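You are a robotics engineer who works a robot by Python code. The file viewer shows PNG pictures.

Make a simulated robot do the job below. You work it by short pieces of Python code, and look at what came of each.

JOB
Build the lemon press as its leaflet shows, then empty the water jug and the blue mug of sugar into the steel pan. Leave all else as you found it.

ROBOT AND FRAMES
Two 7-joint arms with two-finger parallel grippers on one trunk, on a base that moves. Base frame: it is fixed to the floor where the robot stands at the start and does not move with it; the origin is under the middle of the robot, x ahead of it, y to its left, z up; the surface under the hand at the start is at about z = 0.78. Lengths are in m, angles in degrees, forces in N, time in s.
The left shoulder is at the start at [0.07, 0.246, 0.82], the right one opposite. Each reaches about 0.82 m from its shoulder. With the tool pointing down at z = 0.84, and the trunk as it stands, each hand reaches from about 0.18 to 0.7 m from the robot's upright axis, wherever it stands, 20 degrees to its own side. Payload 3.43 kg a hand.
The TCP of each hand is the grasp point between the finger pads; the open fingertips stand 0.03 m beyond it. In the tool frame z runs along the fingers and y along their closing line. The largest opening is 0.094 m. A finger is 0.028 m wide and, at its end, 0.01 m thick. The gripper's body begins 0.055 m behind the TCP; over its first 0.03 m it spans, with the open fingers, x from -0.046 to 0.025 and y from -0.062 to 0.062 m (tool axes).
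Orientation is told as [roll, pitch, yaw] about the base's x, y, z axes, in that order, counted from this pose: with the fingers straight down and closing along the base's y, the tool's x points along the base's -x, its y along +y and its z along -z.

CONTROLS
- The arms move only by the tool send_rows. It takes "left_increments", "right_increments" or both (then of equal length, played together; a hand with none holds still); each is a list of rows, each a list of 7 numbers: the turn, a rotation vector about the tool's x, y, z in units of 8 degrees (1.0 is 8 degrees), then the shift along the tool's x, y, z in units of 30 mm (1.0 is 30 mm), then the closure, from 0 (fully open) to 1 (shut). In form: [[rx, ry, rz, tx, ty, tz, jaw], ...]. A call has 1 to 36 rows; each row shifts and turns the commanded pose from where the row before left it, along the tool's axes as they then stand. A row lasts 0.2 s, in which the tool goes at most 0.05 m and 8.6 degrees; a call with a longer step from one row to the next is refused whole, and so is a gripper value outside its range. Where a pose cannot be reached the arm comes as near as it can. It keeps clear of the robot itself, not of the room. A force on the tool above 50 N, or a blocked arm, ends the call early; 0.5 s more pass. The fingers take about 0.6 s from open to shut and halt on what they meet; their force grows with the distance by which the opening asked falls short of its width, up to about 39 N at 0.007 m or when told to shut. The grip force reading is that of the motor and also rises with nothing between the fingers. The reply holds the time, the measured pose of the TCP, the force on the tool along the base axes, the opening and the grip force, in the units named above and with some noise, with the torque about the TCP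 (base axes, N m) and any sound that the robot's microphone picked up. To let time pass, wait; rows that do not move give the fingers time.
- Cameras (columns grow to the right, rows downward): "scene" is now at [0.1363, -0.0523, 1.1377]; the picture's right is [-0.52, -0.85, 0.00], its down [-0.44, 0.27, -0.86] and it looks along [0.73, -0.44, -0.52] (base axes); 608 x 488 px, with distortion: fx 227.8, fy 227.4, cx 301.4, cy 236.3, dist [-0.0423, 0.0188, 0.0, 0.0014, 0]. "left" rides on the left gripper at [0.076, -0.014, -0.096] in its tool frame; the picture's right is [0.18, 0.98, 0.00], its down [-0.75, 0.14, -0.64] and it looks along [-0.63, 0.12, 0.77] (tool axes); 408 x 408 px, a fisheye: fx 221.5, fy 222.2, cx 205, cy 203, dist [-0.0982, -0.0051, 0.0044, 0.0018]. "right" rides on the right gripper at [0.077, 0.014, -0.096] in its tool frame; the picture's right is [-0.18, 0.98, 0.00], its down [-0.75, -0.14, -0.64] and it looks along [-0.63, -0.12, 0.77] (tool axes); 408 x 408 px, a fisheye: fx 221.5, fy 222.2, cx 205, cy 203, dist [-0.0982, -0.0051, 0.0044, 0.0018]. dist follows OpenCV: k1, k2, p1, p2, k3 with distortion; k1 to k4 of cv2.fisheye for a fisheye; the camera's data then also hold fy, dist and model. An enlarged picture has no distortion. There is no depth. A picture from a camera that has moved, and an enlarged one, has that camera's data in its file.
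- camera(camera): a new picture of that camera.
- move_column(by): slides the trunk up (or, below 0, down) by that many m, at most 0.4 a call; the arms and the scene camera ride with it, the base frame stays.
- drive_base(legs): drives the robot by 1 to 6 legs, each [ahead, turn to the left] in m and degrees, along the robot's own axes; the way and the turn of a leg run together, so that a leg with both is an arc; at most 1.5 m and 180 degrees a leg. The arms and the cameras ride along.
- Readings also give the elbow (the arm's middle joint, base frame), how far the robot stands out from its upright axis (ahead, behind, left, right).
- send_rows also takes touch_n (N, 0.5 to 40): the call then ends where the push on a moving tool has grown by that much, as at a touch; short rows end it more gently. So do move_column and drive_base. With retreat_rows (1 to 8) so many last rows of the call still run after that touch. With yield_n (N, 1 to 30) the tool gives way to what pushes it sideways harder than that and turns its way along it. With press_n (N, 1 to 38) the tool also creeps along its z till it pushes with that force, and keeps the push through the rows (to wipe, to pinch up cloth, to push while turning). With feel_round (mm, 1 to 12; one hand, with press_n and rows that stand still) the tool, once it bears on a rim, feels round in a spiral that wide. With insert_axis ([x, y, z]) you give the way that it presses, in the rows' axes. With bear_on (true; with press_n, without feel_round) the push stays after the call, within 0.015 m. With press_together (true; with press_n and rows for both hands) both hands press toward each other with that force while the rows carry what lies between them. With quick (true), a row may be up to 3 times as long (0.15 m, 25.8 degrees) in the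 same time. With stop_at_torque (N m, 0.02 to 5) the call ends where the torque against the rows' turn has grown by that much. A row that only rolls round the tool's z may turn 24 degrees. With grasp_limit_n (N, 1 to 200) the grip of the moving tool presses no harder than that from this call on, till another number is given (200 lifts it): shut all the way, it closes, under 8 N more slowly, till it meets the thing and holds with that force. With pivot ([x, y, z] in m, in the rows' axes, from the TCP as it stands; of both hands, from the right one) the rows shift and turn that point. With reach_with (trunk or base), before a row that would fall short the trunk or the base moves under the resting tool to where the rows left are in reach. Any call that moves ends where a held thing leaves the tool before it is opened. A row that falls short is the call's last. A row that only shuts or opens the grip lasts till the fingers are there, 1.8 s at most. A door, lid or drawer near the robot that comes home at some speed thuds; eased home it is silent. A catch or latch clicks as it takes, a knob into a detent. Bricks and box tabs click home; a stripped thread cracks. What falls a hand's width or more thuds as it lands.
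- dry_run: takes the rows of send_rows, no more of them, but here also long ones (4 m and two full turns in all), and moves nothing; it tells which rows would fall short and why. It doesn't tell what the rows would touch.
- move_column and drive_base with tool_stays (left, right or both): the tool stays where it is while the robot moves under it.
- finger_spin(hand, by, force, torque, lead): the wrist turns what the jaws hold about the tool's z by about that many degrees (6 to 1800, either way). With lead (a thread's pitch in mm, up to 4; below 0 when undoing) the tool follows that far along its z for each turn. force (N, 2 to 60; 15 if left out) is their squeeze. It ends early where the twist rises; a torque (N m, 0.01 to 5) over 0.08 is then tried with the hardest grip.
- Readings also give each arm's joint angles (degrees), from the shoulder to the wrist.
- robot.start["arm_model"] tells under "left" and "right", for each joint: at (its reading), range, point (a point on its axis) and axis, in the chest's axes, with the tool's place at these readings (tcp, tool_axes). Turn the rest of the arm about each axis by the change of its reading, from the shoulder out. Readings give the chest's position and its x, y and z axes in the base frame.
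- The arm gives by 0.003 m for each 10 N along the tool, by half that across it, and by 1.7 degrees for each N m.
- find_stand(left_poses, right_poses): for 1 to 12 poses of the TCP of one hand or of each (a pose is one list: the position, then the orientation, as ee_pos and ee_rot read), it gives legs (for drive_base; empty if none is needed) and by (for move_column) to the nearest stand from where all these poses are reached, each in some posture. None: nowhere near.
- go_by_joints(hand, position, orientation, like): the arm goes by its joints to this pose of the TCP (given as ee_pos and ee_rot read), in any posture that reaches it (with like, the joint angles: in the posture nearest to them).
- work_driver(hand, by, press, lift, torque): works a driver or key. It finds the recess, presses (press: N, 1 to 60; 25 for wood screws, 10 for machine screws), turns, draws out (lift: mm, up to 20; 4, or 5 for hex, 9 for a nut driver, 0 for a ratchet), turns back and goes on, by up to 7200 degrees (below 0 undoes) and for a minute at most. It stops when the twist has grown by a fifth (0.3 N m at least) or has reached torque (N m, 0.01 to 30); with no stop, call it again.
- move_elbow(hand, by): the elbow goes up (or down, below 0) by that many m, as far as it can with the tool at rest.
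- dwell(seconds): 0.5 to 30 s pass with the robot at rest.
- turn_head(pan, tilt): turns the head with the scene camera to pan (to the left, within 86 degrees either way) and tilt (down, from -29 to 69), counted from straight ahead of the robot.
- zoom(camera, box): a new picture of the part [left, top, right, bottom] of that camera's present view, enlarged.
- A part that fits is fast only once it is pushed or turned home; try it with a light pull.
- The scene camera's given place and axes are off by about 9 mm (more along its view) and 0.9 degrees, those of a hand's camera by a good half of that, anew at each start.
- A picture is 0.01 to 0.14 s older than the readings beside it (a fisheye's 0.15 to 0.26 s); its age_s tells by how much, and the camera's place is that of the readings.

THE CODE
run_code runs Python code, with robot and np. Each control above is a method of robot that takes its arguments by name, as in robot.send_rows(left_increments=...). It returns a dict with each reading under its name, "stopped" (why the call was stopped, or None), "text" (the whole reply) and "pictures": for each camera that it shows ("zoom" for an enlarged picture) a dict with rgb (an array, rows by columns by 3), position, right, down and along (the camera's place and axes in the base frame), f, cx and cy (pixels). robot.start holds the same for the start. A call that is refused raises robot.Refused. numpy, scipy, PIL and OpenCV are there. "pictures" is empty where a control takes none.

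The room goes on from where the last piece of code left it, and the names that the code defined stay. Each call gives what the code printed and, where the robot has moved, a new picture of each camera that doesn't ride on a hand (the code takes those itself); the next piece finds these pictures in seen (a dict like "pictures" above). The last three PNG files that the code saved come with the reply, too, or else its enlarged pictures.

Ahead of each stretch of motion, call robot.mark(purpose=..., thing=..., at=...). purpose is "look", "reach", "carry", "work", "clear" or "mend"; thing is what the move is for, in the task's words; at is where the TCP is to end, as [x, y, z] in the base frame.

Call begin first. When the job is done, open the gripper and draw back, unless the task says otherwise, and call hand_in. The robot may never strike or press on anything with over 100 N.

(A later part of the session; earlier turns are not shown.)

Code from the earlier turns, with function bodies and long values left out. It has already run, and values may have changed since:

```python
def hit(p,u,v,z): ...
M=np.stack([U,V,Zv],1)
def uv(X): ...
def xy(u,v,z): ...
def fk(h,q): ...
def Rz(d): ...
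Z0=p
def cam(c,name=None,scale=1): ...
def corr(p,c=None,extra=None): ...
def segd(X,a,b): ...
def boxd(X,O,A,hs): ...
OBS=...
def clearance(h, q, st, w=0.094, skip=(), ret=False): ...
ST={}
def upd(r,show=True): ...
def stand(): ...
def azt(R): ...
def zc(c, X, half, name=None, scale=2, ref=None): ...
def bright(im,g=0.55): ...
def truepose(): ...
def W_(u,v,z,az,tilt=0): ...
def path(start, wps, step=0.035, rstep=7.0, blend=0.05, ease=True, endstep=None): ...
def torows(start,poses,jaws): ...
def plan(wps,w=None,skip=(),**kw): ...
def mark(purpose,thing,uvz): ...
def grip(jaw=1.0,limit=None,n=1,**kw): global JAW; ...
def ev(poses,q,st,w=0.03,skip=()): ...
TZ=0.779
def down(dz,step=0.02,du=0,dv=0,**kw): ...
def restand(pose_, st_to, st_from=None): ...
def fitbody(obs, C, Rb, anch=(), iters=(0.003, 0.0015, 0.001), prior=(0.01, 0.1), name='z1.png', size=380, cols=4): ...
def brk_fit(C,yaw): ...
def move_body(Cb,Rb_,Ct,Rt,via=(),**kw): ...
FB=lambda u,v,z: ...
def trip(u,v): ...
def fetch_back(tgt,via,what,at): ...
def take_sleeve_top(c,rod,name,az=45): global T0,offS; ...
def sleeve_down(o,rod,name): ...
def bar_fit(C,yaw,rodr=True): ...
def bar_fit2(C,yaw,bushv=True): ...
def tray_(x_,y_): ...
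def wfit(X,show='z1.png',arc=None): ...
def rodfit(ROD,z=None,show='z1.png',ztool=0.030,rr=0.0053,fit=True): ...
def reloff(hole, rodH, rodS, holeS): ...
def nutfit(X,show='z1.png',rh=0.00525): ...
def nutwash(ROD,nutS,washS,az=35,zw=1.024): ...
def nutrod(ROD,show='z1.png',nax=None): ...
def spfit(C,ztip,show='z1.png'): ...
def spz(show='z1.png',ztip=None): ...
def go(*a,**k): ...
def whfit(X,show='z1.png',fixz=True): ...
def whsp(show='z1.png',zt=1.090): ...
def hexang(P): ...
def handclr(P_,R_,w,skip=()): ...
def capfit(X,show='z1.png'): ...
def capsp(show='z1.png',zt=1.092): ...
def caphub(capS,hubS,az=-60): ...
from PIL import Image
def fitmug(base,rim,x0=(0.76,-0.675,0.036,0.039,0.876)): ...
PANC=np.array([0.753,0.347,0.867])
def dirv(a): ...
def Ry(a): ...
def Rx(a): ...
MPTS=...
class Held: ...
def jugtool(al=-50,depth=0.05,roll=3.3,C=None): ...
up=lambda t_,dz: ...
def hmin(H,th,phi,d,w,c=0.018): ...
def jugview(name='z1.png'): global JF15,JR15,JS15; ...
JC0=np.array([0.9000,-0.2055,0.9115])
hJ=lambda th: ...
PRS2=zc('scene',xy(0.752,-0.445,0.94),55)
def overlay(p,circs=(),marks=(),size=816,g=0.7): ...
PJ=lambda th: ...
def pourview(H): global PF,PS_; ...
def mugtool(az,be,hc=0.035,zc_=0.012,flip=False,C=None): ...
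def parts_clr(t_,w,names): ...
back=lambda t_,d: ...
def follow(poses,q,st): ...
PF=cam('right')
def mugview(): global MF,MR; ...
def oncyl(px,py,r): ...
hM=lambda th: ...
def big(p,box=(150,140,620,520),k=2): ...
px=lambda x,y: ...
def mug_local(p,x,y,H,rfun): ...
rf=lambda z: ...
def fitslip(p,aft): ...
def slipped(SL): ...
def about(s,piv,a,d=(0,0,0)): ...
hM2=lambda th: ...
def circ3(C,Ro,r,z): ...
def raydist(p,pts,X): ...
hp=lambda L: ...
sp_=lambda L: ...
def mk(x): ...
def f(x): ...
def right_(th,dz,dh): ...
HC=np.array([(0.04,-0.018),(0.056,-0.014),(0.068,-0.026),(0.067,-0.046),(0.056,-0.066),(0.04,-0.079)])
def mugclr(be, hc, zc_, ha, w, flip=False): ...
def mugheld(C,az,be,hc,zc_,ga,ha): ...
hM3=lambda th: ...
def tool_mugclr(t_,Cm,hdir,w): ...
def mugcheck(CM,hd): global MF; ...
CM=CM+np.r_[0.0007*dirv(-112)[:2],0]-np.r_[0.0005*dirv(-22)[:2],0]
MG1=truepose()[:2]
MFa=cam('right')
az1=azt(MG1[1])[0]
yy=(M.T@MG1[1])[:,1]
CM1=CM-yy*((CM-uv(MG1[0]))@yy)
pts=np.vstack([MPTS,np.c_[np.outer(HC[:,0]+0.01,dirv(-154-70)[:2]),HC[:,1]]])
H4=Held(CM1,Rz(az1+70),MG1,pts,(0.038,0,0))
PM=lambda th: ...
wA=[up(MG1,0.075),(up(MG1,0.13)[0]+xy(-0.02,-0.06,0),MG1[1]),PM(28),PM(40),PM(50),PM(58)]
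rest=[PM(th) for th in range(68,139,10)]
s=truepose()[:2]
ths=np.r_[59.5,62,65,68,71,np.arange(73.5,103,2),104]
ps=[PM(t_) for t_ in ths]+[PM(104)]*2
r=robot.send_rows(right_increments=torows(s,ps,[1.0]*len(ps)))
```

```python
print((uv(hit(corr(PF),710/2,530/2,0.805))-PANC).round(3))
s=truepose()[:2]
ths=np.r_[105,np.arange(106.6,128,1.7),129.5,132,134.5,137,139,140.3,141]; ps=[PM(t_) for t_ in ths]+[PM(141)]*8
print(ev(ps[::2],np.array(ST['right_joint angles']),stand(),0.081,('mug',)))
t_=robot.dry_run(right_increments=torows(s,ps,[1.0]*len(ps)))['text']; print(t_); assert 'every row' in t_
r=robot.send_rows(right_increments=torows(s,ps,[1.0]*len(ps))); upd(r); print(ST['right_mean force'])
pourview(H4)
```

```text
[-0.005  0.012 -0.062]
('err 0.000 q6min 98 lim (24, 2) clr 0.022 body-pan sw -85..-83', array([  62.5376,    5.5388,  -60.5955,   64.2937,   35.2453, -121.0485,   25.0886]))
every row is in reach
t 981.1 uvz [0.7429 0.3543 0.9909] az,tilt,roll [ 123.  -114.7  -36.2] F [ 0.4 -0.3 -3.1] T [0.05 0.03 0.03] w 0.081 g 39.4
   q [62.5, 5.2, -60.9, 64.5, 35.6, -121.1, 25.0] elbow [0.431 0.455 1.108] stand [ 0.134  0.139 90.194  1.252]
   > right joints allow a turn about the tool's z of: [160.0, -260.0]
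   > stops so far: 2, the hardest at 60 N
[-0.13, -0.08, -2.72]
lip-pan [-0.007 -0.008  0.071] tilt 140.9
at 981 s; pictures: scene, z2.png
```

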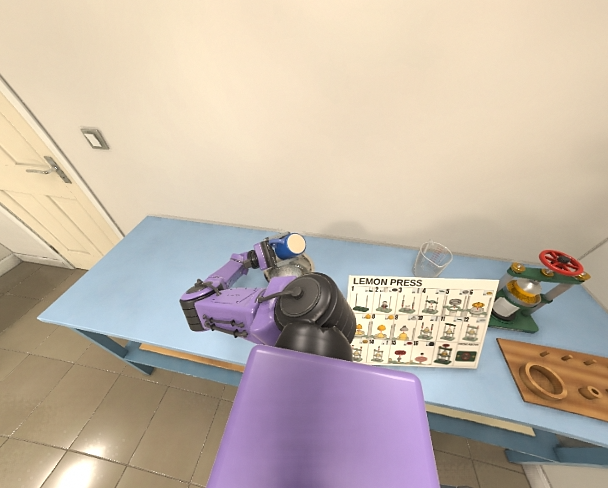

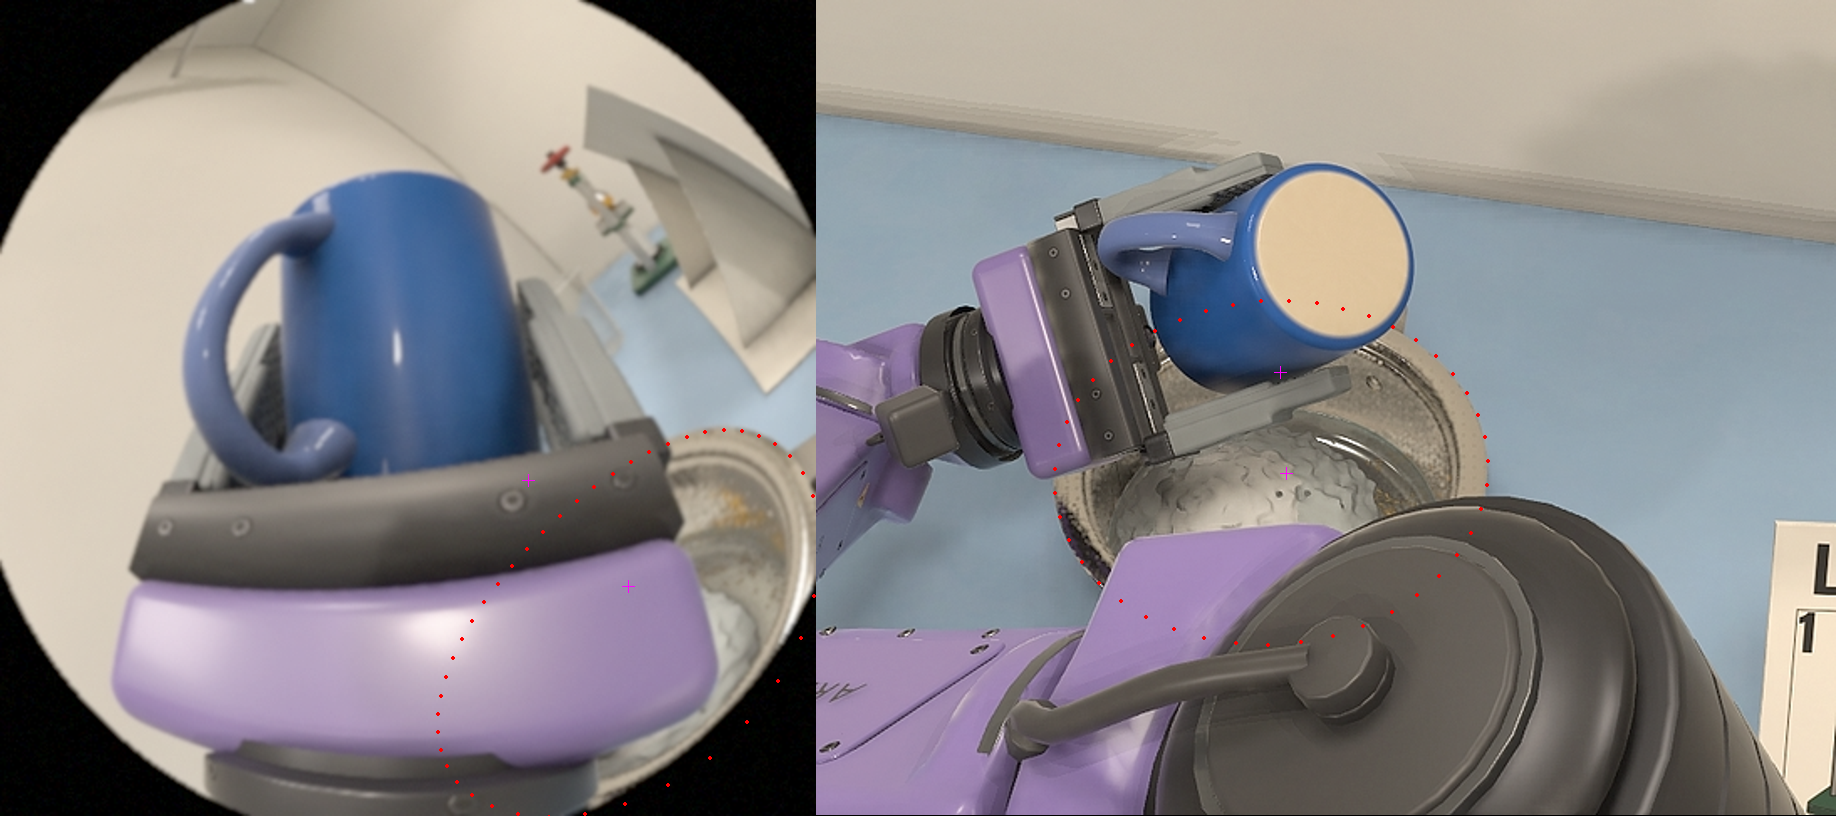

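```python
s=truepose()[:2]; st=stand(); q0=np.array(ST['right_joint angles']); CAMP=uv(corr(PS_)['position']); print(CAMP)
MPL=H4.tool(np.r_[0.761,-0.6775,0.874],Rz(37+70)); print(uv(MPL[0]),azt(MPL[1]),parts_clr(MPL,0.094,[n for n in OBS if n not in('mug',)]))
STM2=(0.135,-0.277,46,st[3]); MUP2=up(MPL,0.345); MCAR2=restand(MUP2,STM2,st); print(uv(MCAR2[0]),azt(MCAR2[1]))
def los(q,X):
    P_,R_,pts,axs=fk('right',q); Rb=Rz(st[2]); T=np.array([st[0],st[1],st[3]]); pts=pts@Rb.T+T
    L=CAMP+np.linspace(0,0.93,150)[:,None]*(X-CAMP); o=[]
    for a,b_,r_ in ((pts[0],pts[1],0.07),(pts[1],pts[3],0.06),(pts[3],pts[5],0.05),(pts[5],pts[6],0.045)): o.append(segd(L,a,b_).min()-r_)
    Lt=(L-(Rb@P_+T))@(Rb@R_); o.append(boxd(Lt,np.array([-0.005,0,-0.1]),np.eye(3),np.array([0.03,0.062,0.045])).min())
    return np.round(o,3)
base=[PM(th) for th in (125,105,85,70)]
qb=follow(path(s,base),q0,st)[0]
for Cx,phi,th in [((0.76,0.36,1.05),150,40),((0.76,0.42,1.08),160,40),((0.78,0.2,1.12),170,45),((0.8,0.15,1.15),165,45),((0.75,0.1,1.18),165,45),((0.8,0.1,1.2),160,45)]:
    t_=H4.tool(np.array(Cx),Rz(phi)@Ry(th)); s1,q1=ev(path(base[-1],[t_]),qb,st,0.081,('mug',)); d=CAMP-Cx; d/=np.linalg.norm(d)
    print(Cx,phi,th,'view off axis %.0f'%np.degrees(np.arccos(d@(Rz(phi)@Ry(th))[:,2])),los(q1,np.array(Cx)),s1); print('    ',ev(path(t_,[MCAR2]),q1,st,0.081,('mug',)))
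```

```text
[0.2188 0.1986 1.5648]
[ 0.7519 -0.6844  0.8407] [37.     44.9033 -0.1458] [('cam-tray', 0.016), ('fing-table', 0.03), ('wrist-rwall', 0.033), ('cam-table', 0.047)]
[0.8604 0.2767 1.1857] [81.1945 44.9033 -0.1458]
(0.76, 0.36, 1.05) 150 40 view off axis 33 [ 0.06  -0.021  0.023  0.015  0.009] err 0.000 q6min 2 lim (0, 1) clr 0.026 fing-pan sw -83..-3
     ('err 0.000 q6min 40 lim (0, 1) clr 0.093 cam-leaflet sw -16..-5', array([ 170.    ,   32.5492, -102.2617,   94.3224, -141.3493,   89.6193,   31.4043]))
(0.76, 0.42, 1.08) 160 40 view off axis 31 [ 0.082 -0.003  0.034  0.021  0.011] err 0.000 q6min 1 lim (0, 1) clr 0.026 fing-pan sw -83..1
     ('err 0.000 q6min 34 lim (0, 1) clr 0.104 body-back sw -16..-2', array([ 170.    ,   32.5492, -102.2617,   94.3224, -141.3493,   89.6194,   31.4043]))
(0.78, 0.2, 1.12) 170 45 view off axis 10 [ 0.075 -0.036  0.055  0.056  0.028] err 0.000 q6min 3 lim (0, 1) clr 0.027 fing-pan sw -84..-14
     ('err 0.000 q6min 78 lim (2, 1) clr 0.104 body-back sw -31..-23', array([ 155.9484,   35.291 , -104.0616,   94.3218, -135.1289,  102.7504,   22.3136]))
(0.8, 0.15, 1.15) 165 45 view off axis 12 [ 0.094 -0.014  0.044  0.057  0.028] err 0.000 q6min 4 lim (0, 1) clr 0.028 fing-pan sw -84..-13
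     ('err 0.000 q6min 84 lim (2, 1) clr 0.104 body-back sw -34..-27', array([ 153.6951,   35.7542, -104.2737,   94.3216, -134.3709,  104.973 ,   20.9239]))
(0.75, 0.1, 1.18) 165 45 view off axis 10 [0.099 0.009 0.043 0.062 0.03 ] err 0.048 q6min 10 lim (0, 1) clr 0.029 fing-pan sw -84..-13
     ('err 0.000 q6min 98 lim (3, 1) clr 0.104 body-back sw -42..-32', array([ 145.7044,   37.424 , -104.8432,   94.3212, -132.1933,  113.0944,   16.0549]))
(0.8, 0.1, 1.2) 160 45 view off axis 16 [0.117 0.009 0.032 0.059 0.028] err 0.000 q6min 5 lim (0, 1) clr 0.030 fing-pan sw -84..-12
     ('err 0.000 q6min 92 lim (2, 1) clr 0.104 body-back sw -37..-31', array([ 150.3959,   36.4396, -104.5438,   94.3215, -133.3755,  108.2809,   18.9068]))
at 981 s; pictures: none, as the robot has not moved
```

```python
print([(th,round(float(hmin(H4,th,58,0.012,0.082,c=0.018)),3)) for th in (140,145,150,155)])
hM3=lambda th: float(np.interp(th,[0,30,50,60,70,80,95,110,120,130,140,155],[0.125,0.108,0.084,0.069,0.054,0.043,0.037,0.04,0.051,0.061,0.07,0.086]))
ps=[PM(t_) for t_ in (142.5,145,148,150.5,152)]+[PM(152)]*8
print(ev(ps[:6],q0,st,0.081,('mug',)))
t_=robot.dry_run(right_increments=torows(s,ps,[1.0]*len(ps)))['text']; print(t_); assert 'every row' in t_
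PSa=zc('scene',xy(0.753,0.347,0.85),36)
mark('work','blue mug of sugar',uv(PM(152)[0]))
r=robot.send_rows(right_increments=torows(s,ps,[1.0]*len(ps))); upd(r); print(ST['right_mean force'])
PSb=zc('scene',xy(0.753,0.347,0.85),36)
Image.fromarray(np.hstack([bright(PSa['rgb'],0.8),bright(PSb['rgb'],0.8)])).resize((1824,729),Image.BICUBIC).save('z1.png')
```

```text
[(140, 0.066), (145, 0.069), (150, 0.075), (155, 0.081)]
('err 0.000 q6min 121 lim (28, 2) clr 0.023 cam-pan sw -86..-85', array([  60.4679,    5.4812,  -60.536 ,   63.3026,   29.8165, -122.799 ,   18.2639]))
every row is in reach
t 983.8 uvz [0.7488 0.3605 0.9982] az,tilt,roll [ 125.9 -122.3  -25.9] F [ 0.8  0.6 -3.6] T [ 0.05 -0.02 -0.01] w 0.081 g 39.3
   q [60.6, 5.3, -60.4, 63.5, 29.7, -123.2, 18.6] elbow [0.431 0.451 1.096] stand [ 0.134  0.139 90.194  1.252]
   > right joints allow a turn about the tool's z of: [170.0, -240.0]
   > stops so far: 2, the hardest at 60 N
[0.08, 0.07, -2.85]
at 984 s; pictures: scene, z1.png
```

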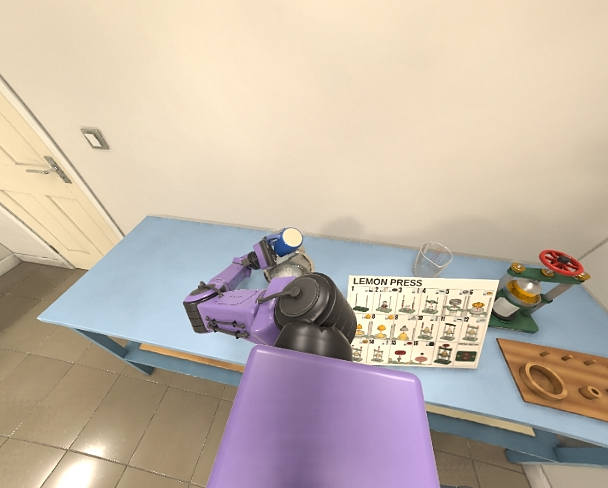

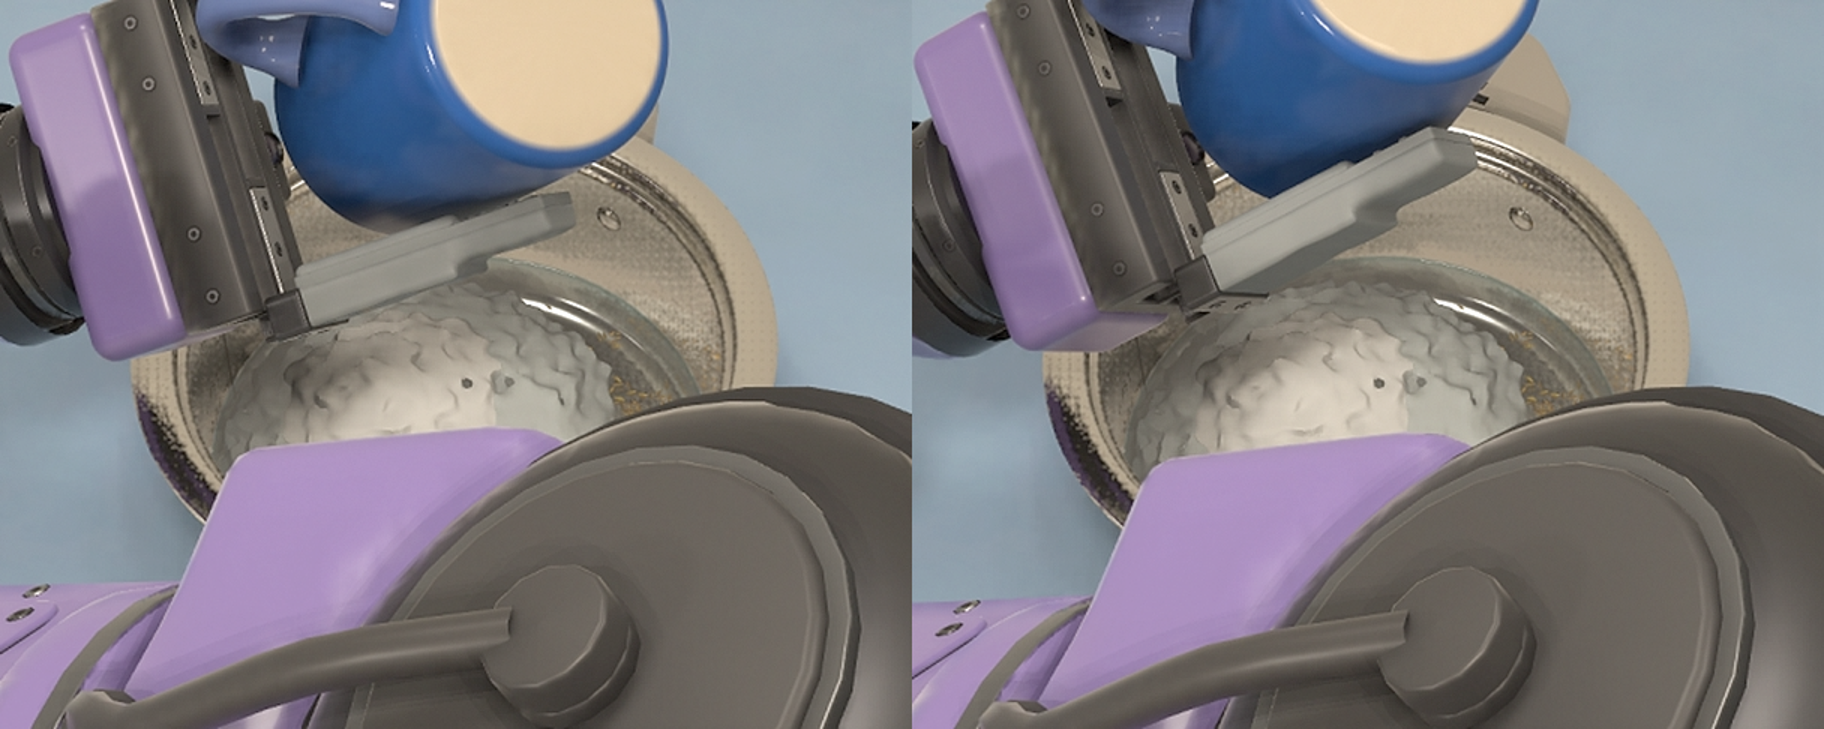

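```python
s=truepose()[:2]; q0=np.array(ST['right_joint angles'])
PMh=lambda th,dh: H4.pour(th,58,0.012,hM3(th)+dh)
best=[]
for Cx,phi,th in [((0.82,0.30,1.10),60,20),((0.84,0.28,1.14),70,15),((0.84,0.25,1.16),90,10),((0.86,0.28,1.16),60,10),((0.80,0.28,1.12),100,20),((0.85,0.3,1.1),45,20)]:
    wB=[PMh(125,0.03),PMh(95,0.06),PMh(65,0.075),H4.tool(np.array(Cx),Rz(phi)@Ry(th)),MCAR2]
    ps=path(s,wB,step=0.035,rstep=7); s1,q1=ev(ps,q0,st,0.081,('mug',)); print(Cx,phi,th,len(ps),s1,q1.round(),H4.clr(ps,('mug',))[:1])
    if len(ps)<=36: print('   ',robot.dry_run(right_increments=torows(s,ps,[1.0]*len(ps)))['text'])
    print('      place',ev(path(MUP2,[MPL]),q1,STM2,0.081,('mug',)))
```

```text
(0.82, 0.3, 1.1) 60 20 34 err 0.095 q6min 0 lim (0, 1) clr 0.025 cam-pan sw -86..-5 [ 170.   33. -102.   94.   91.  -90.  -96.] [('pan', (0.078, 0))]
    every row is in reach
      place ('err 0.000 q6min 68 lim (0, 1) clr 0.016 cam-tray sw -17..-15', array([ 169.2091,   82.9767,  -92.3561,   72.0149,  100.1589,  -68.2995, -129.4562]))
(0.84, 0.28, 1.14) 70 15 34 err 0.105 q6min 1 lim (0, 1) clr 0.025 cam-pan sw -86..-6 [ 170.   33. -102.   94.   91.  -90.  -96.] [('pan', (0.078, 0))]
    every row is in reach
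      place ('err 0.000 q6min 68 lim (0, 1) clr 0.016 cam-tray sw -17..-15', array([ 169.209 ,   82.9767,  -92.3561,   72.0149,  100.1589,  -68.2995, -129.4562]))
(0.84, 0.25, 1.16) 90 10 33 err 0.035 q6min 0 lim (0, 1) clr 0.025 cam-pan sw -86..-7 [ 170.   33. -102.   94. -141.   90.   31.] [('pan', (0.078, 0))]
    every row is in reach
      place ('err 0.000 q6min 68 lim (0, 1) clr 0.016 cam-tray sw -16..-15', array([ 170.    ,   82.9633,  -93.0021,   72.0415, -117.4145,   68.1741,   13.0997]))
(0.86, 0.28, 1.16) 60 10 36 err 0.051 q6min 0 lim (0, 1) clr 0.025 cam-pan sw -86..-7 [ 170.   33. -102.   94.   91.  -90.  -96.] [('pan', (0.078, 0))]
    every row is in reach
      place ('err 0.000 q6min 68 lim (0, 1) clr 0.016 cam-tray sw -17..-15', array([ 169.2091,   82.9767,  -92.3562,   72.0149,  100.1589,  -68.2995, -129.4562]))
(0.8, 0.28, 1.12) 100 20 31 err 0.001 q6min 6 lim (0, 1) clr 0.025 cam-pan sw -86..-6 [ 170.   33. -102.   94. -141.   90.   31.] [('pan', (0.078, 0))]
    every row is in reach
      place ('err 0.000 q6min 68 lim (0, 1) clr 0.016 cam-tray sw -16..-15', array([ 170.    ,   82.9633,  -93.0021,   72.0415, -117.4145,   68.1741,   13.0997]))
(0.85, 0.3, 1.1) 45 20 37 err 0.000 q6min 4 lim (0, 1) clr 0.025 cam-pan sw -86..-7 [ 170.   33. -102.   94.   91.  -90.  -96.] [('pan', (0.078, 0))]
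      place ('err 0.000 q6min 68 lim (0, 1) clr 0.016 cam-tray sw -17..-15', array([ 169.209 ,   82.9767,  -92.3561,   72.0149,  100.1589,  -68.2995, -129.4562]))
at 984 s; pictures: scene
```

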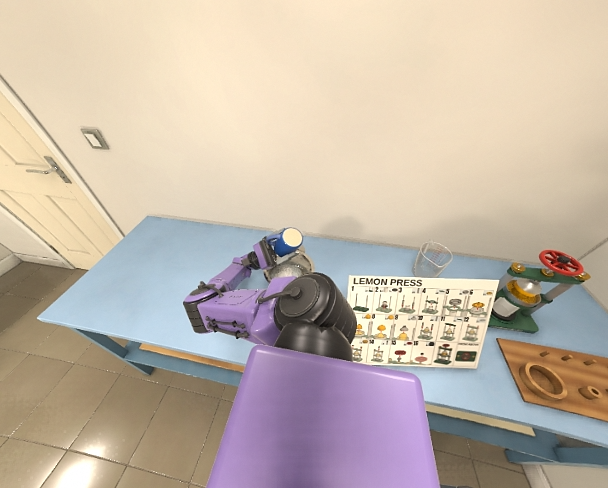

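```python
for via in [W_(0.76,0.31,1.06,40,0),W_(0.76,0.30,1.06,60,5),W_(0.78,0.30,1.08,50,-10)]:
    wB=[PMh(125,0.02),PMh(100,0.045),via,MCAR2]
    ps=path(s,wB,step=0.035,rstep=7); s1,q1=ev(ps,q0,st,0.081,('mug',)); print(len(ps),s1,q1.round(),H4.clr(ps,('mug',))[:1])
    print('   ',robot.dry_run(right_increments=torows(s,ps,[1.0]*len(ps)))['text'])
    print([int(np.degrees(np.arccos(H4.obj(t_)[1][2,2]))) for t_ in ps])
```

```text
30 err 0.000 q6min 54 lim (0, 1) clr 0.024 cam-pan sw -86..-10 [ 170.   33. -102.   94.   91.  -90.  -96.] [('pan', (0.072, 3))]
    every row is in reach
code309:5: RuntimeWarning: invalid value encountered in arccos
  print([int(np.degrees(np.arccos(H4.obj(t_)[1][2,2]))) for t_ in ps])
Traceback (most recent call last):
  File "code309", line 5, in <module>
    print([int(np.degrees(np.arccos(H4.obj(t_)[1][2,2]))) for t_ in ps])
           ~~~^^^^^^^^^^^^^^^^^^^^^^^^^^^^^^^^^^^^^^^^^^^
ValueError: cannot convert float NaN to integer
at 984 s; pictures: scene
```

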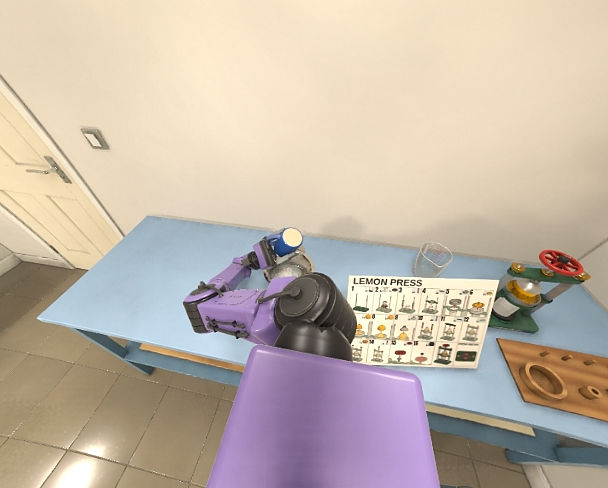

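```python
wB=[PMh(125,0.02),PMh(100,0.045),W_(0.76,0.31,1.06,40,0),MCAR2]
mark('carry','blue mug of sugar',uv(MPL[0]))
r=go(wB,step=0.035,rstep=7,start=s)
PF=cam('right'); PZ=zc('right',xy(0.753,0.347,0.82),75,ref=PF)
Image.fromarray(np.hstack([overlay(PF,[(*PANC,0.0995)]),np.array(Image.fromarray(bright(PZ['rgb'],0.8)).resize((816,816),Image.BICUBIC))])).save('z1.png')
q=np.array(ST['right_joint angles']); st=stand(); s=truepose()[:2]
for stx in [(st[0],v,st[2],st[3]) for v in (0,-0.15,-0.277)]+[(st[0],-0.277,h,st[3]) for h in (80,70,65,60,55,49,46)]:
    t_=restand(s,st,stx); print(np.round(stx[1:3],2),H4.clr([t_],('mug',))[:1],clearance('right',q,stx,0.081,('mug',))[0])
```

```text
t 990.4 uvz [0.8611 0.2766 1.1858] az,tilt,roll [81.4 44.9  0. ] F [-1.2  0.9 -2.3] T [-0.02  0.02  0.04] w 0.081 g 38.1
   q [168.2, 32.6, -102.4, 94.3, 93.5, -91.3, -95.2] elbow [0.563 0.25  1.474] stand [ 0.136  0.138 90.194  1.25 ]
   > right joints allow a turn about the tool's z of: [260.0, -80.0]
   > stops so far: 2, the hardest at 60 N
   true [0.8626 0.2758 1.1851] [81.3  44.75 -0.07] miss mm [ 2.2 -0.8 -0.6]
[ 0.   90.19] [('back', (0.118, 0))] (np.float64(0.10263148766103136), 'body', 'back')
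[-0.15 90.19] [('back', (0.118, 0))] (np.float64(0.10263148766103136), 'body', 'back')
[-0.28 90.19] [('back', (0.118, 0))] (np.float64(0.10263148766103136), 'body', 'back')
[-0.28 80.  ] [('back', (0.103, 0))] (np.float64(0.08966061353075938), 'fing', 'back')
[-0.28 70.  ] [('wheel', (0.063, 0))] (np.float64(0.09057621463662519), 'cam', 'wheel')
[-0.28 65.  ] [('wheel', (0.046, 0))] (np.float64(0.07451777562098005), 'fing', 'wheel')
[-0.28 60.  ] [('wheel', (0.049, 0))] (np.float64(0.07277629631348391), 'fing', 'wheel')
[-0.28 55.  ] [('wheel', (0.074, 0))] (np.float64(0.08801228187484965), 'fing', 'wheel')
[-0.28 49.  ] [('nuts', (0.108, 0))] (np.float64(0.06554330922363942), 'arm', 'rwall')
[-0.28 46.  ] [('rwall', (0.1, 0))] (np.float64(0.0381583327297063), 'arm', 'rwall')
at 990 s; pictures: scene, z1.png
```

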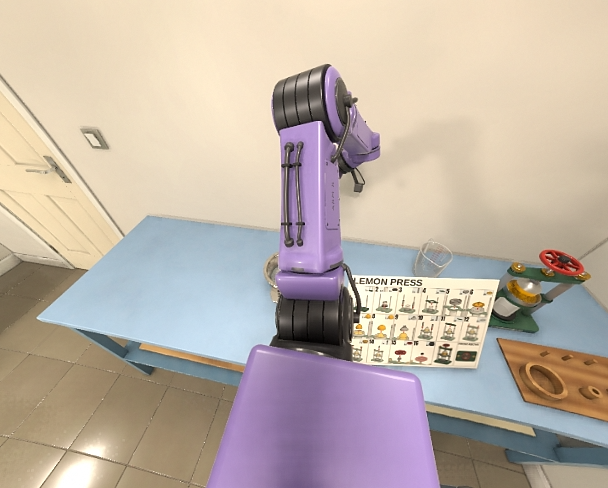

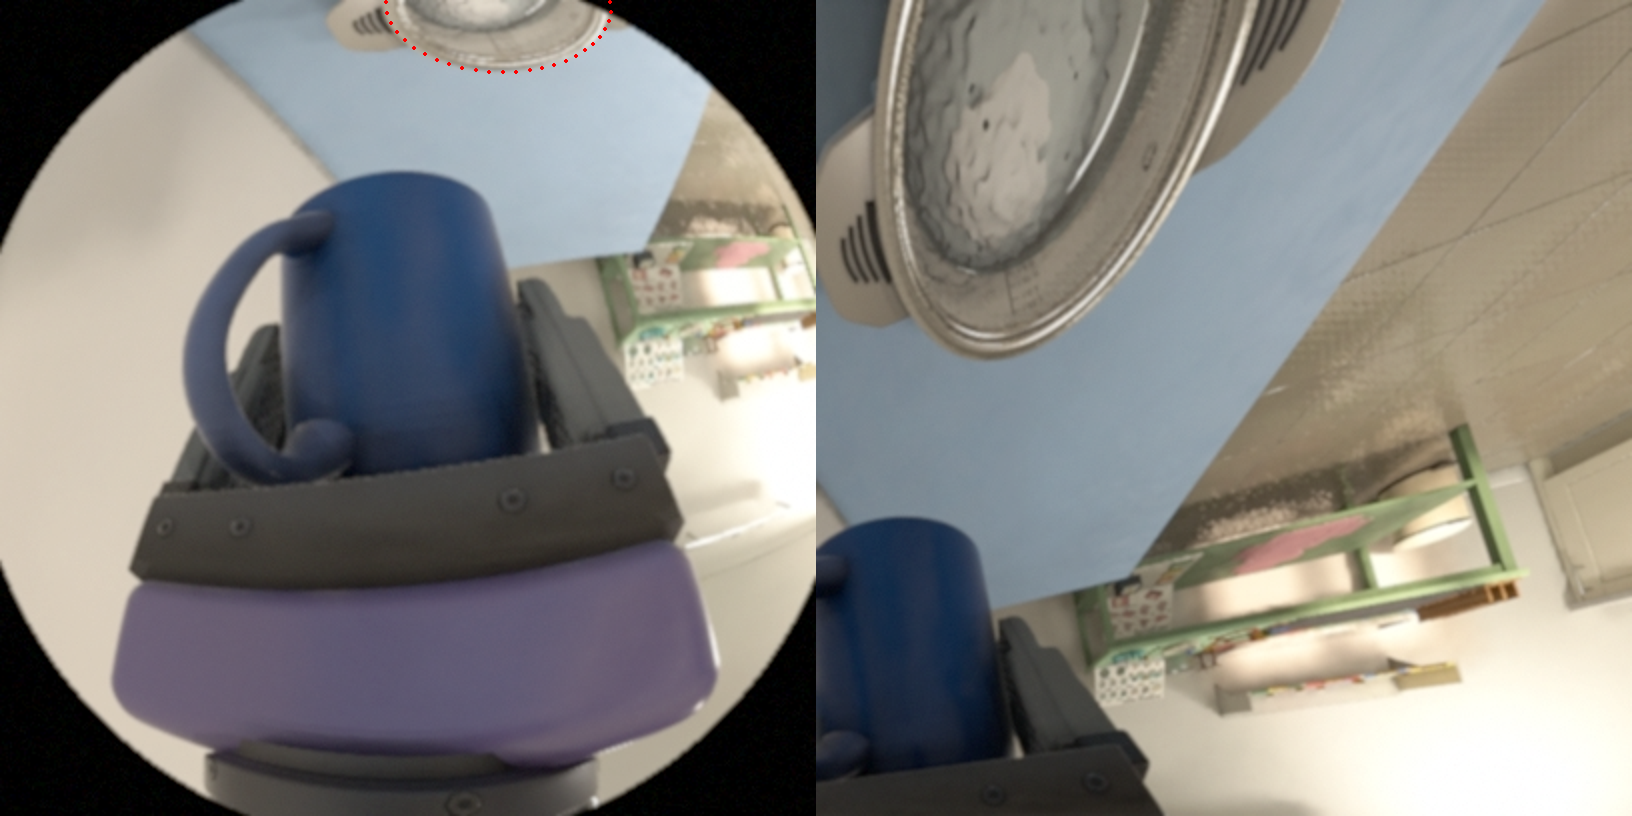

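```python
upd(robot.drive_base(legs=[[-0.413,0]]))
PN17=zc('scene',xy(0.753,0.347,0.83),70)
st=stand(); assert st[0]<0.141
upd(robot.drive_base(legs=[[0,float(49-st[2])]]))
Image.fromarray(overlay(PN17,[(*PANC,0.0995)],size=1216,g=0.85)).save('z1.png')
s=truepose()[:2]; wC=[up(MPL,0.2),up(MPL,0.007)]
plan(wC,skip=('mug',),step=0.035); print(H4.clr(path(s,wC),('mug','table')))
```

```text
t 993.8 uvz [ 0.8639 -0.1327  1.1849] az,tilt,roll [81.4 44.8 -0.1] F [ 0.1  0.  -2.7] T [ 0.02 -0.    0.  ] w 0.081 g 39.3
   q [168.2, 32.6, -102.4, 94.3, 93.5, -91.3, -95.3] elbow [ 0.559 -0.163  1.477] stand [ 0.138 -0.274 90.347  1.25 ]
   > stops so far: 2, the hardest at 60 N
t 996.6 uvz [ 0.7759 -0.6464  1.1864] az,tilt,roll [40.2 44.9 -0.1] F [ 0.3 -0.8 -2.7] T [0.   0.05 0.04] w 0.081 g 38.8
   q [168.4, 32.5, -102.4, 94.3, 93.3, -91.2, -95.3] elbow [ 0.531 -0.47   1.476] stand [ 0.138 -0.277 49.164  1.25 ]
   > stops so far: 2, the hardest at 60 N
sim n 12 err 0.000 q [ 170.   83. -100.   72.  107.  -75. -127.] elbow [ 0.587 -0.578  1.256] [('cam-tray', 0.022, 11), ('arm-rwall', 0.037, 5), ('body-rwall', 0.054, 11), ('cam-table', 0.054, 11)]
dry: every row is in reach
[('nuts', (0.082, 2)), ('bar', (0.088, 2)), ('tray', (0.088, 11)), ('pbase', (0.089, 10))]
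at 997 s; pictures: scene, z1.png
```

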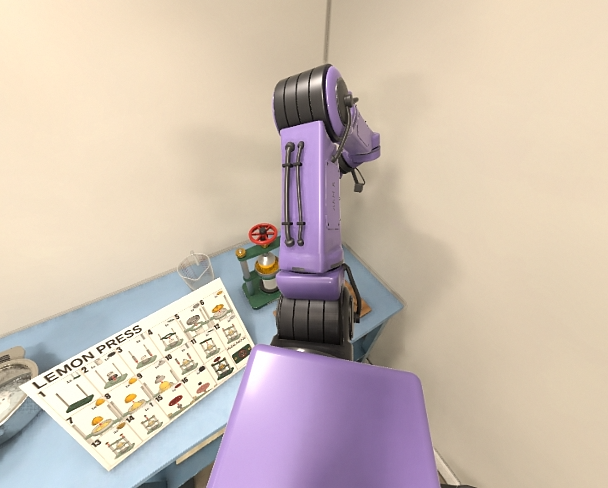

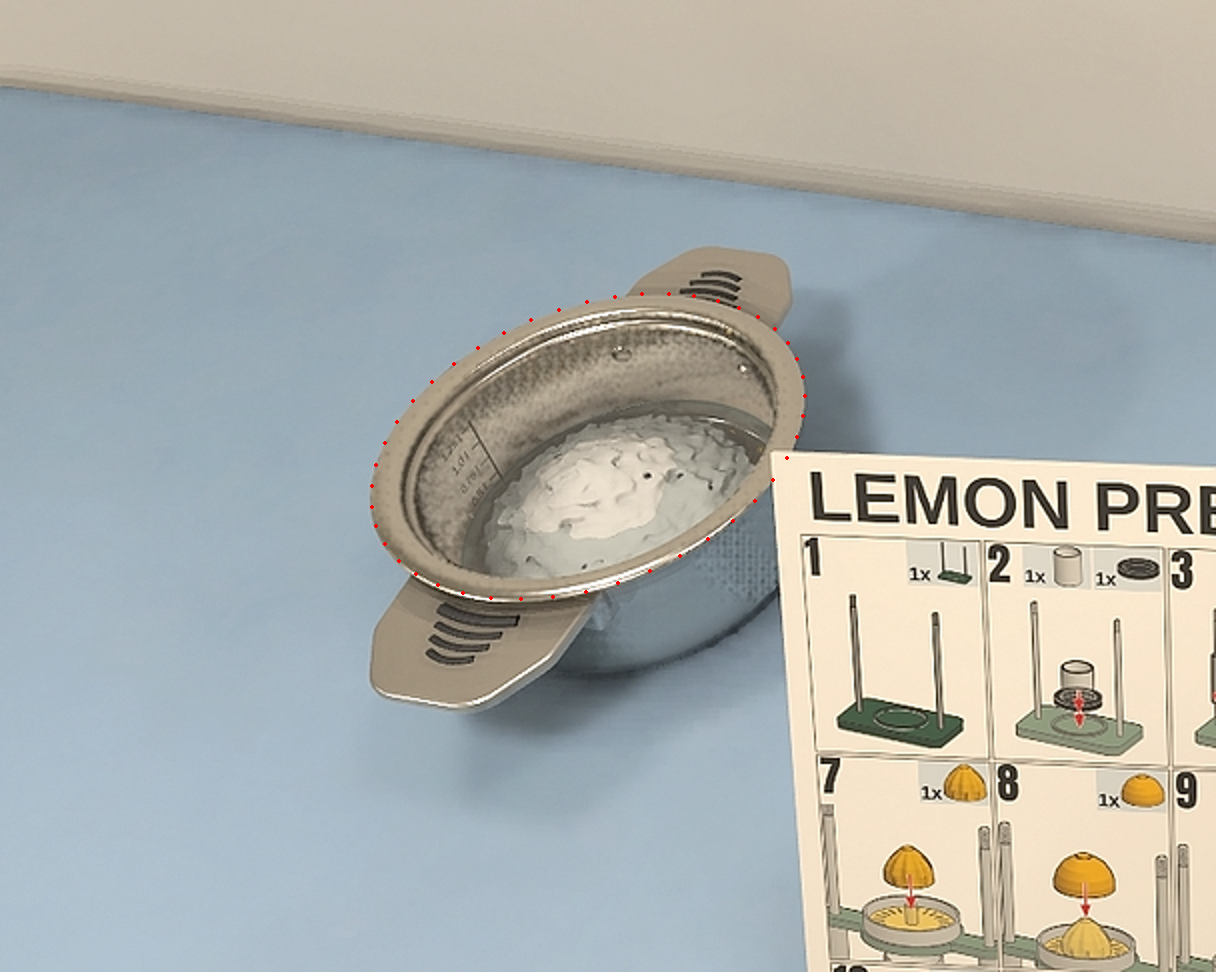

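```python
MPL=H4.tool(np.r_[0.762,-0.674,0.874],Rz(34+70)); print(parts_clr(MPL,0.094,[n for n in OBS if n not in('mug',)]))
wC=[up(MPL,0.2),up(MPL,0.007)]
mark('carry','blue mug of sugar',uv(MPL[0]))
r=go(wC,step=0.035,endstep=0.004,start=s)
r=down(0.014,step=0.003,touch_n=3,ease=False)
T_=truepose(); C,Ro=H4.obj(T_[:2]); print(C.round(4),np.degrees(np.arccos(min(1,Ro[2,2]))))
Image.fromarray(overlay(T_[2],[(*C[:2],TZ+0.003,0.036)])).save('z1.png')
```

```text
[('cam-tray', 0.011), ('fing-table', 0.03), ('wrist-rwall', 0.043), ('cam-table', 0.047)]
t 999.7 uvz [ 0.754  -0.6784  0.8482] az,tilt,roll [34.1 44.7 -0.4] F [-0.2  0.3 -2.9] T [-0.01  0.02  0.01] w 0.081 g 38.9
   q [151.6, 81.9, -83.7, 75.0, 112.7, -74.7, -128.1] elbow [ 0.594 -0.564  1.261] stand [ 0.138 -0.276 49.164  1.25 ]
   > right joints allow a turn about the tool's z of: [300.0, -40.0]
   > stops so far: 2, the hardest at 60 N
   true [ 0.7541 -0.6801  0.8487] [34.18 44.69 -0.36] miss mm [1.5 0.3 0.9]
t 1001.3 uvz [ 0.7534 -0.6791  0.84  ] az,tilt,roll [34.2 44.7 -0.3] F [-0.4  0.3 -2.8] T [0.05 0.05 0.06] w 0.081 g 39.1
   q [151.5, 83.4, -82.9, 73.5, 111.9, -73.9, -128.3] elbow [ 0.594 -0.569  1.254] stand [ 0.138 -0.276 49.164  1.25 ]
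   STOPPED: stopped in row 5 (right hand): the force on the tool changed by as much as was asked; the commanded pose now lies on the row's line, as far along as the tool got
   > right joints allow a turn about the tool's z of: [300.0, -40.0]
   > stops so far: 2, the hardest at 60 N
   > stopped in row 5 (right hand): the force on the tool changed by as much as was asked; the commanded pose now lies on the row's line, as far along as the tool got
   true [ 0.7545 -0.6789  0.8408] [34.25 44.68 -0.2 ] miss mm [ 0.5 -0.6  6.6]
[ 0.764  -0.6724  0.874 ] 0.2278829300440302
at 1001 s; pictures: scene, z1.png
```

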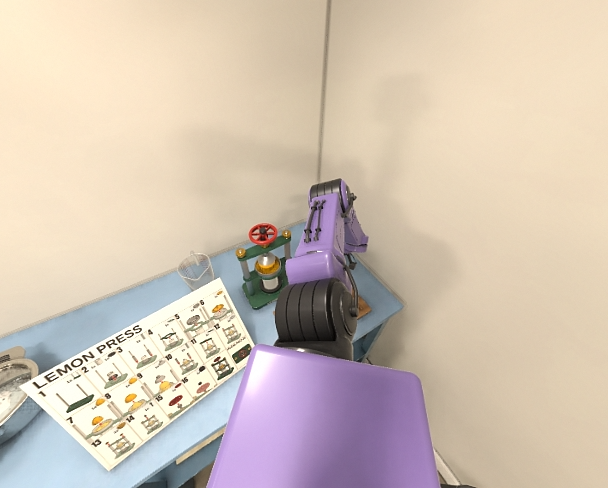

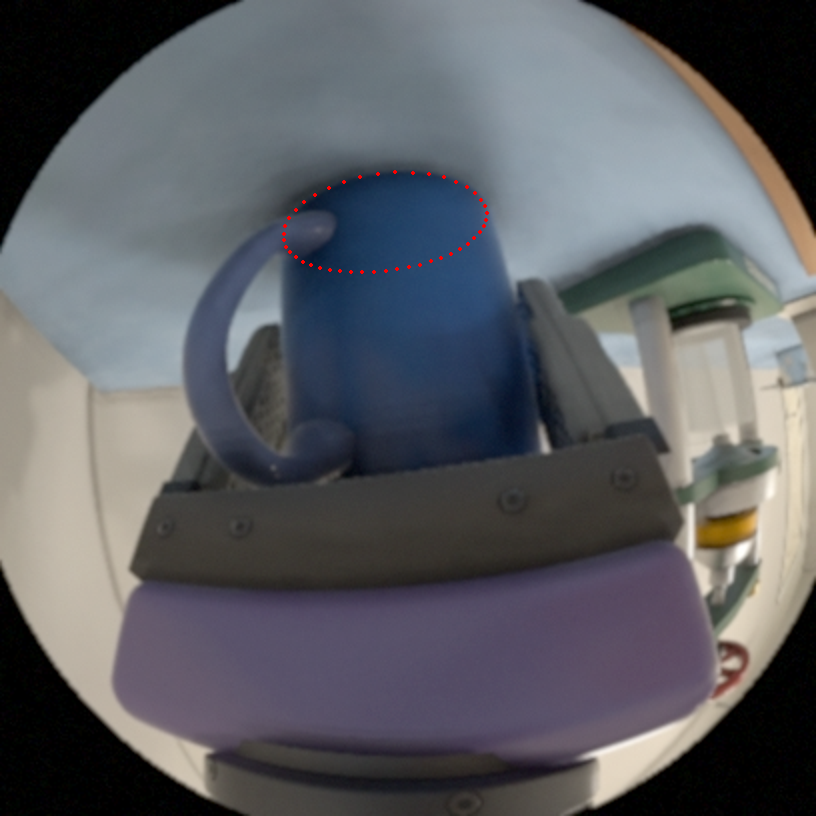

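```python
CMf=C.copy(); mark('clear','blue mug of sugar',(0.735,-0.675,1.2))
r=grip(0.0); s=truepose()[:2]
wD=[(back(s,0.02)[0]+[0,0,0.025],s[1]),W_(0.738,-0.688,0.96,33,38),W_(0.735,-0.675,1.2,25,10)]
ps=path(s,wD,step=0.035); print(np.min([tool_mugclr(t_,CMf,-120,0.0936) for t_ in ps],0))
plan(wD,w=0.094,skip=('mug',),step=0.035)
r=go(wD,step=0.035,start=s)
PF=cam('right'); PZ=zc('right',xy(*CMf[:2],0.84),42,ref=PF)
Image.fromarray(np.hstack([overlay(PF,[(*CMf,0.039)]),np.array(Image.fromarray(bright(PZ['rgb'],0.7)).resize((816,816),Image.BICUBIC))])).save('z1.png')
```

```text
t 1001.8 uvz [ 0.7549 -0.6788  0.8418] az,tilt,roll [34.2 44.7 -0.3] F [-1.  -0.9  0.7] T [ 0.01 -0.03 -0.02] w 0.0941 g 0.1
   q [151.5, 83.3, -82.9, 73.5, 111.9, -73.9, -128.1] elbow [ 0.594 -0.569  1.254] stand [ 0.137 -0.275 49.164  1.251]
   > right joints allow a turn about the tool's z of: [300.0, -40.0]
   > stops so far: 2, the hardest at 60 N
[0.0255 0.0213 0.016 ]
sim n 13 err 0.000 q [ 138.   29. -106.   93.   88.  -96.  -72.] elbow [ 0.594 -0.376  1.435] [('cam-tray', 0.026, 0), ('arm-rwall', 0.042, 1), ('body-rwall', 0.055, 1), ('cam-rwall', 0.061, 1)]
dry: every row is in reach
t 1005.0 uvz [ 0.7313 -0.675   1.2005] az,tilt,roll [24.6 10.3 -0.1] F [-0.1  0.1 -0.3] T [ 0.    0.04 -0.02] w 0.0941 g 0.1
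   q [138.7, 28.7, -106.0, 93.7, 87.9, -95.6, -72.6] elbow [ 0.593 -0.373  1.439] stand [ 0.137 -0.275 49.164  1.251]
   > right joints allow a turn about the tool's z of: [240.0, -100.0]
   > stops so far: 2, the hardest at 60 N
   true [ 0.732  -0.6762  1.1997] [24.57 10.38 -0.1 ] miss mm [-3.  -1.2 -0.3]
at 1005 s; pictures: scene, z1.png
```

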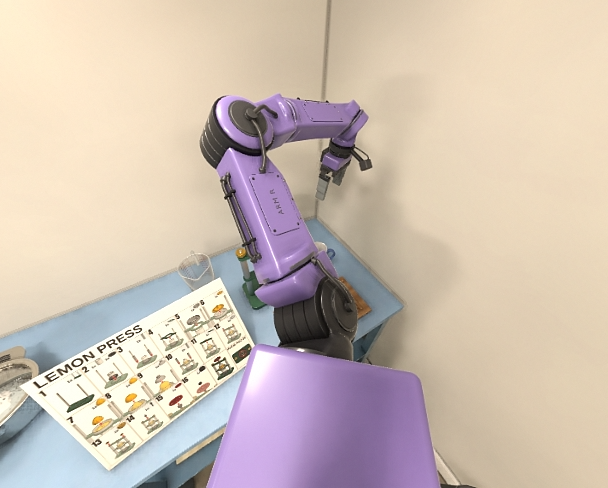

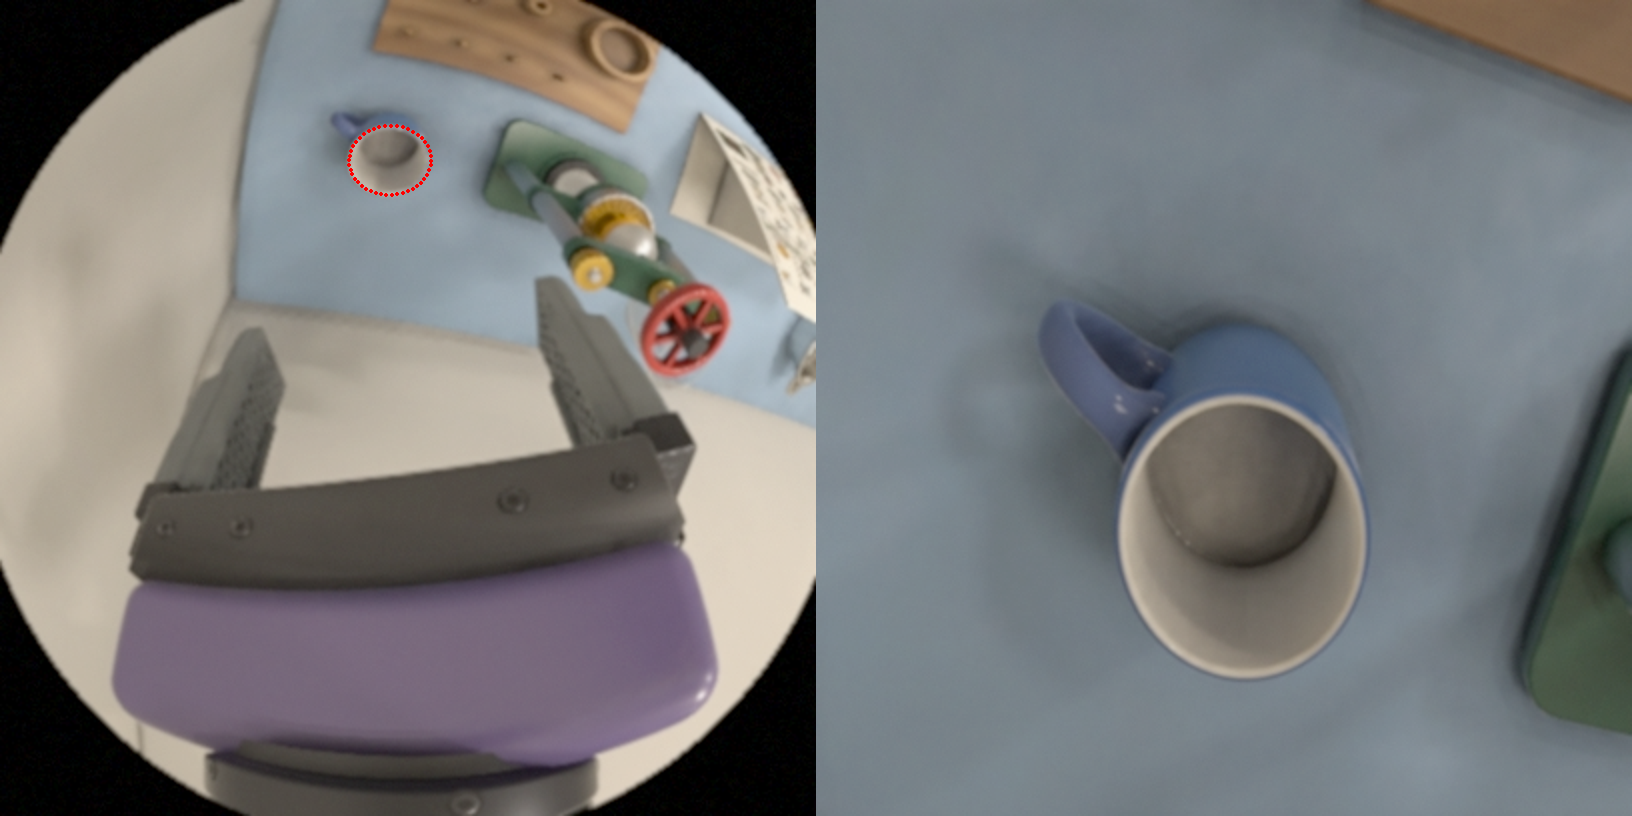

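```python
a=overlay(PZ,[(*CMf[:2],TZ+0.007,0.033)],size=620)
P1=zc('right',xy(0.752,-0.445,0.96),85,ref=PF); P2_=zc('scene',xy(0.897,-0.207,0.85),32); P3=zc('right',xy(0.56,-0.55,0.80),85,ref=PF)
rs=lambda p:np.array(Image.fromarray(bright(p['rgb'],0.75)).resize((620,620),Image.BICUBIC))
j=overlay(P2_,[(*JC0,0.0578)],[(0.8285,-0.1999,0.911)],size=775,g=0.85)[:620,78:698]; j=np.pad(j,((0,620-j.shape[0]),(0,0),(0,0)))
Image.fromarray(np.vstack([np.hstack([a,rs(P1)]),np.hstack([j,rs(P3)])])).save('z1.png')
fin=np.array(Image.fromarray(Z0['rgb'][255:385,425:585]).resize((800,650),Image.BICUBIC))
Image.fromarray(np.hstack([fin,np.array(Image.fromarray(PRS2['rgb']).resize((813,650),Image.BICUBIC))])).save('z2.png')
```

```text
at 1005 s; pictures: z1.png, z2.png
```

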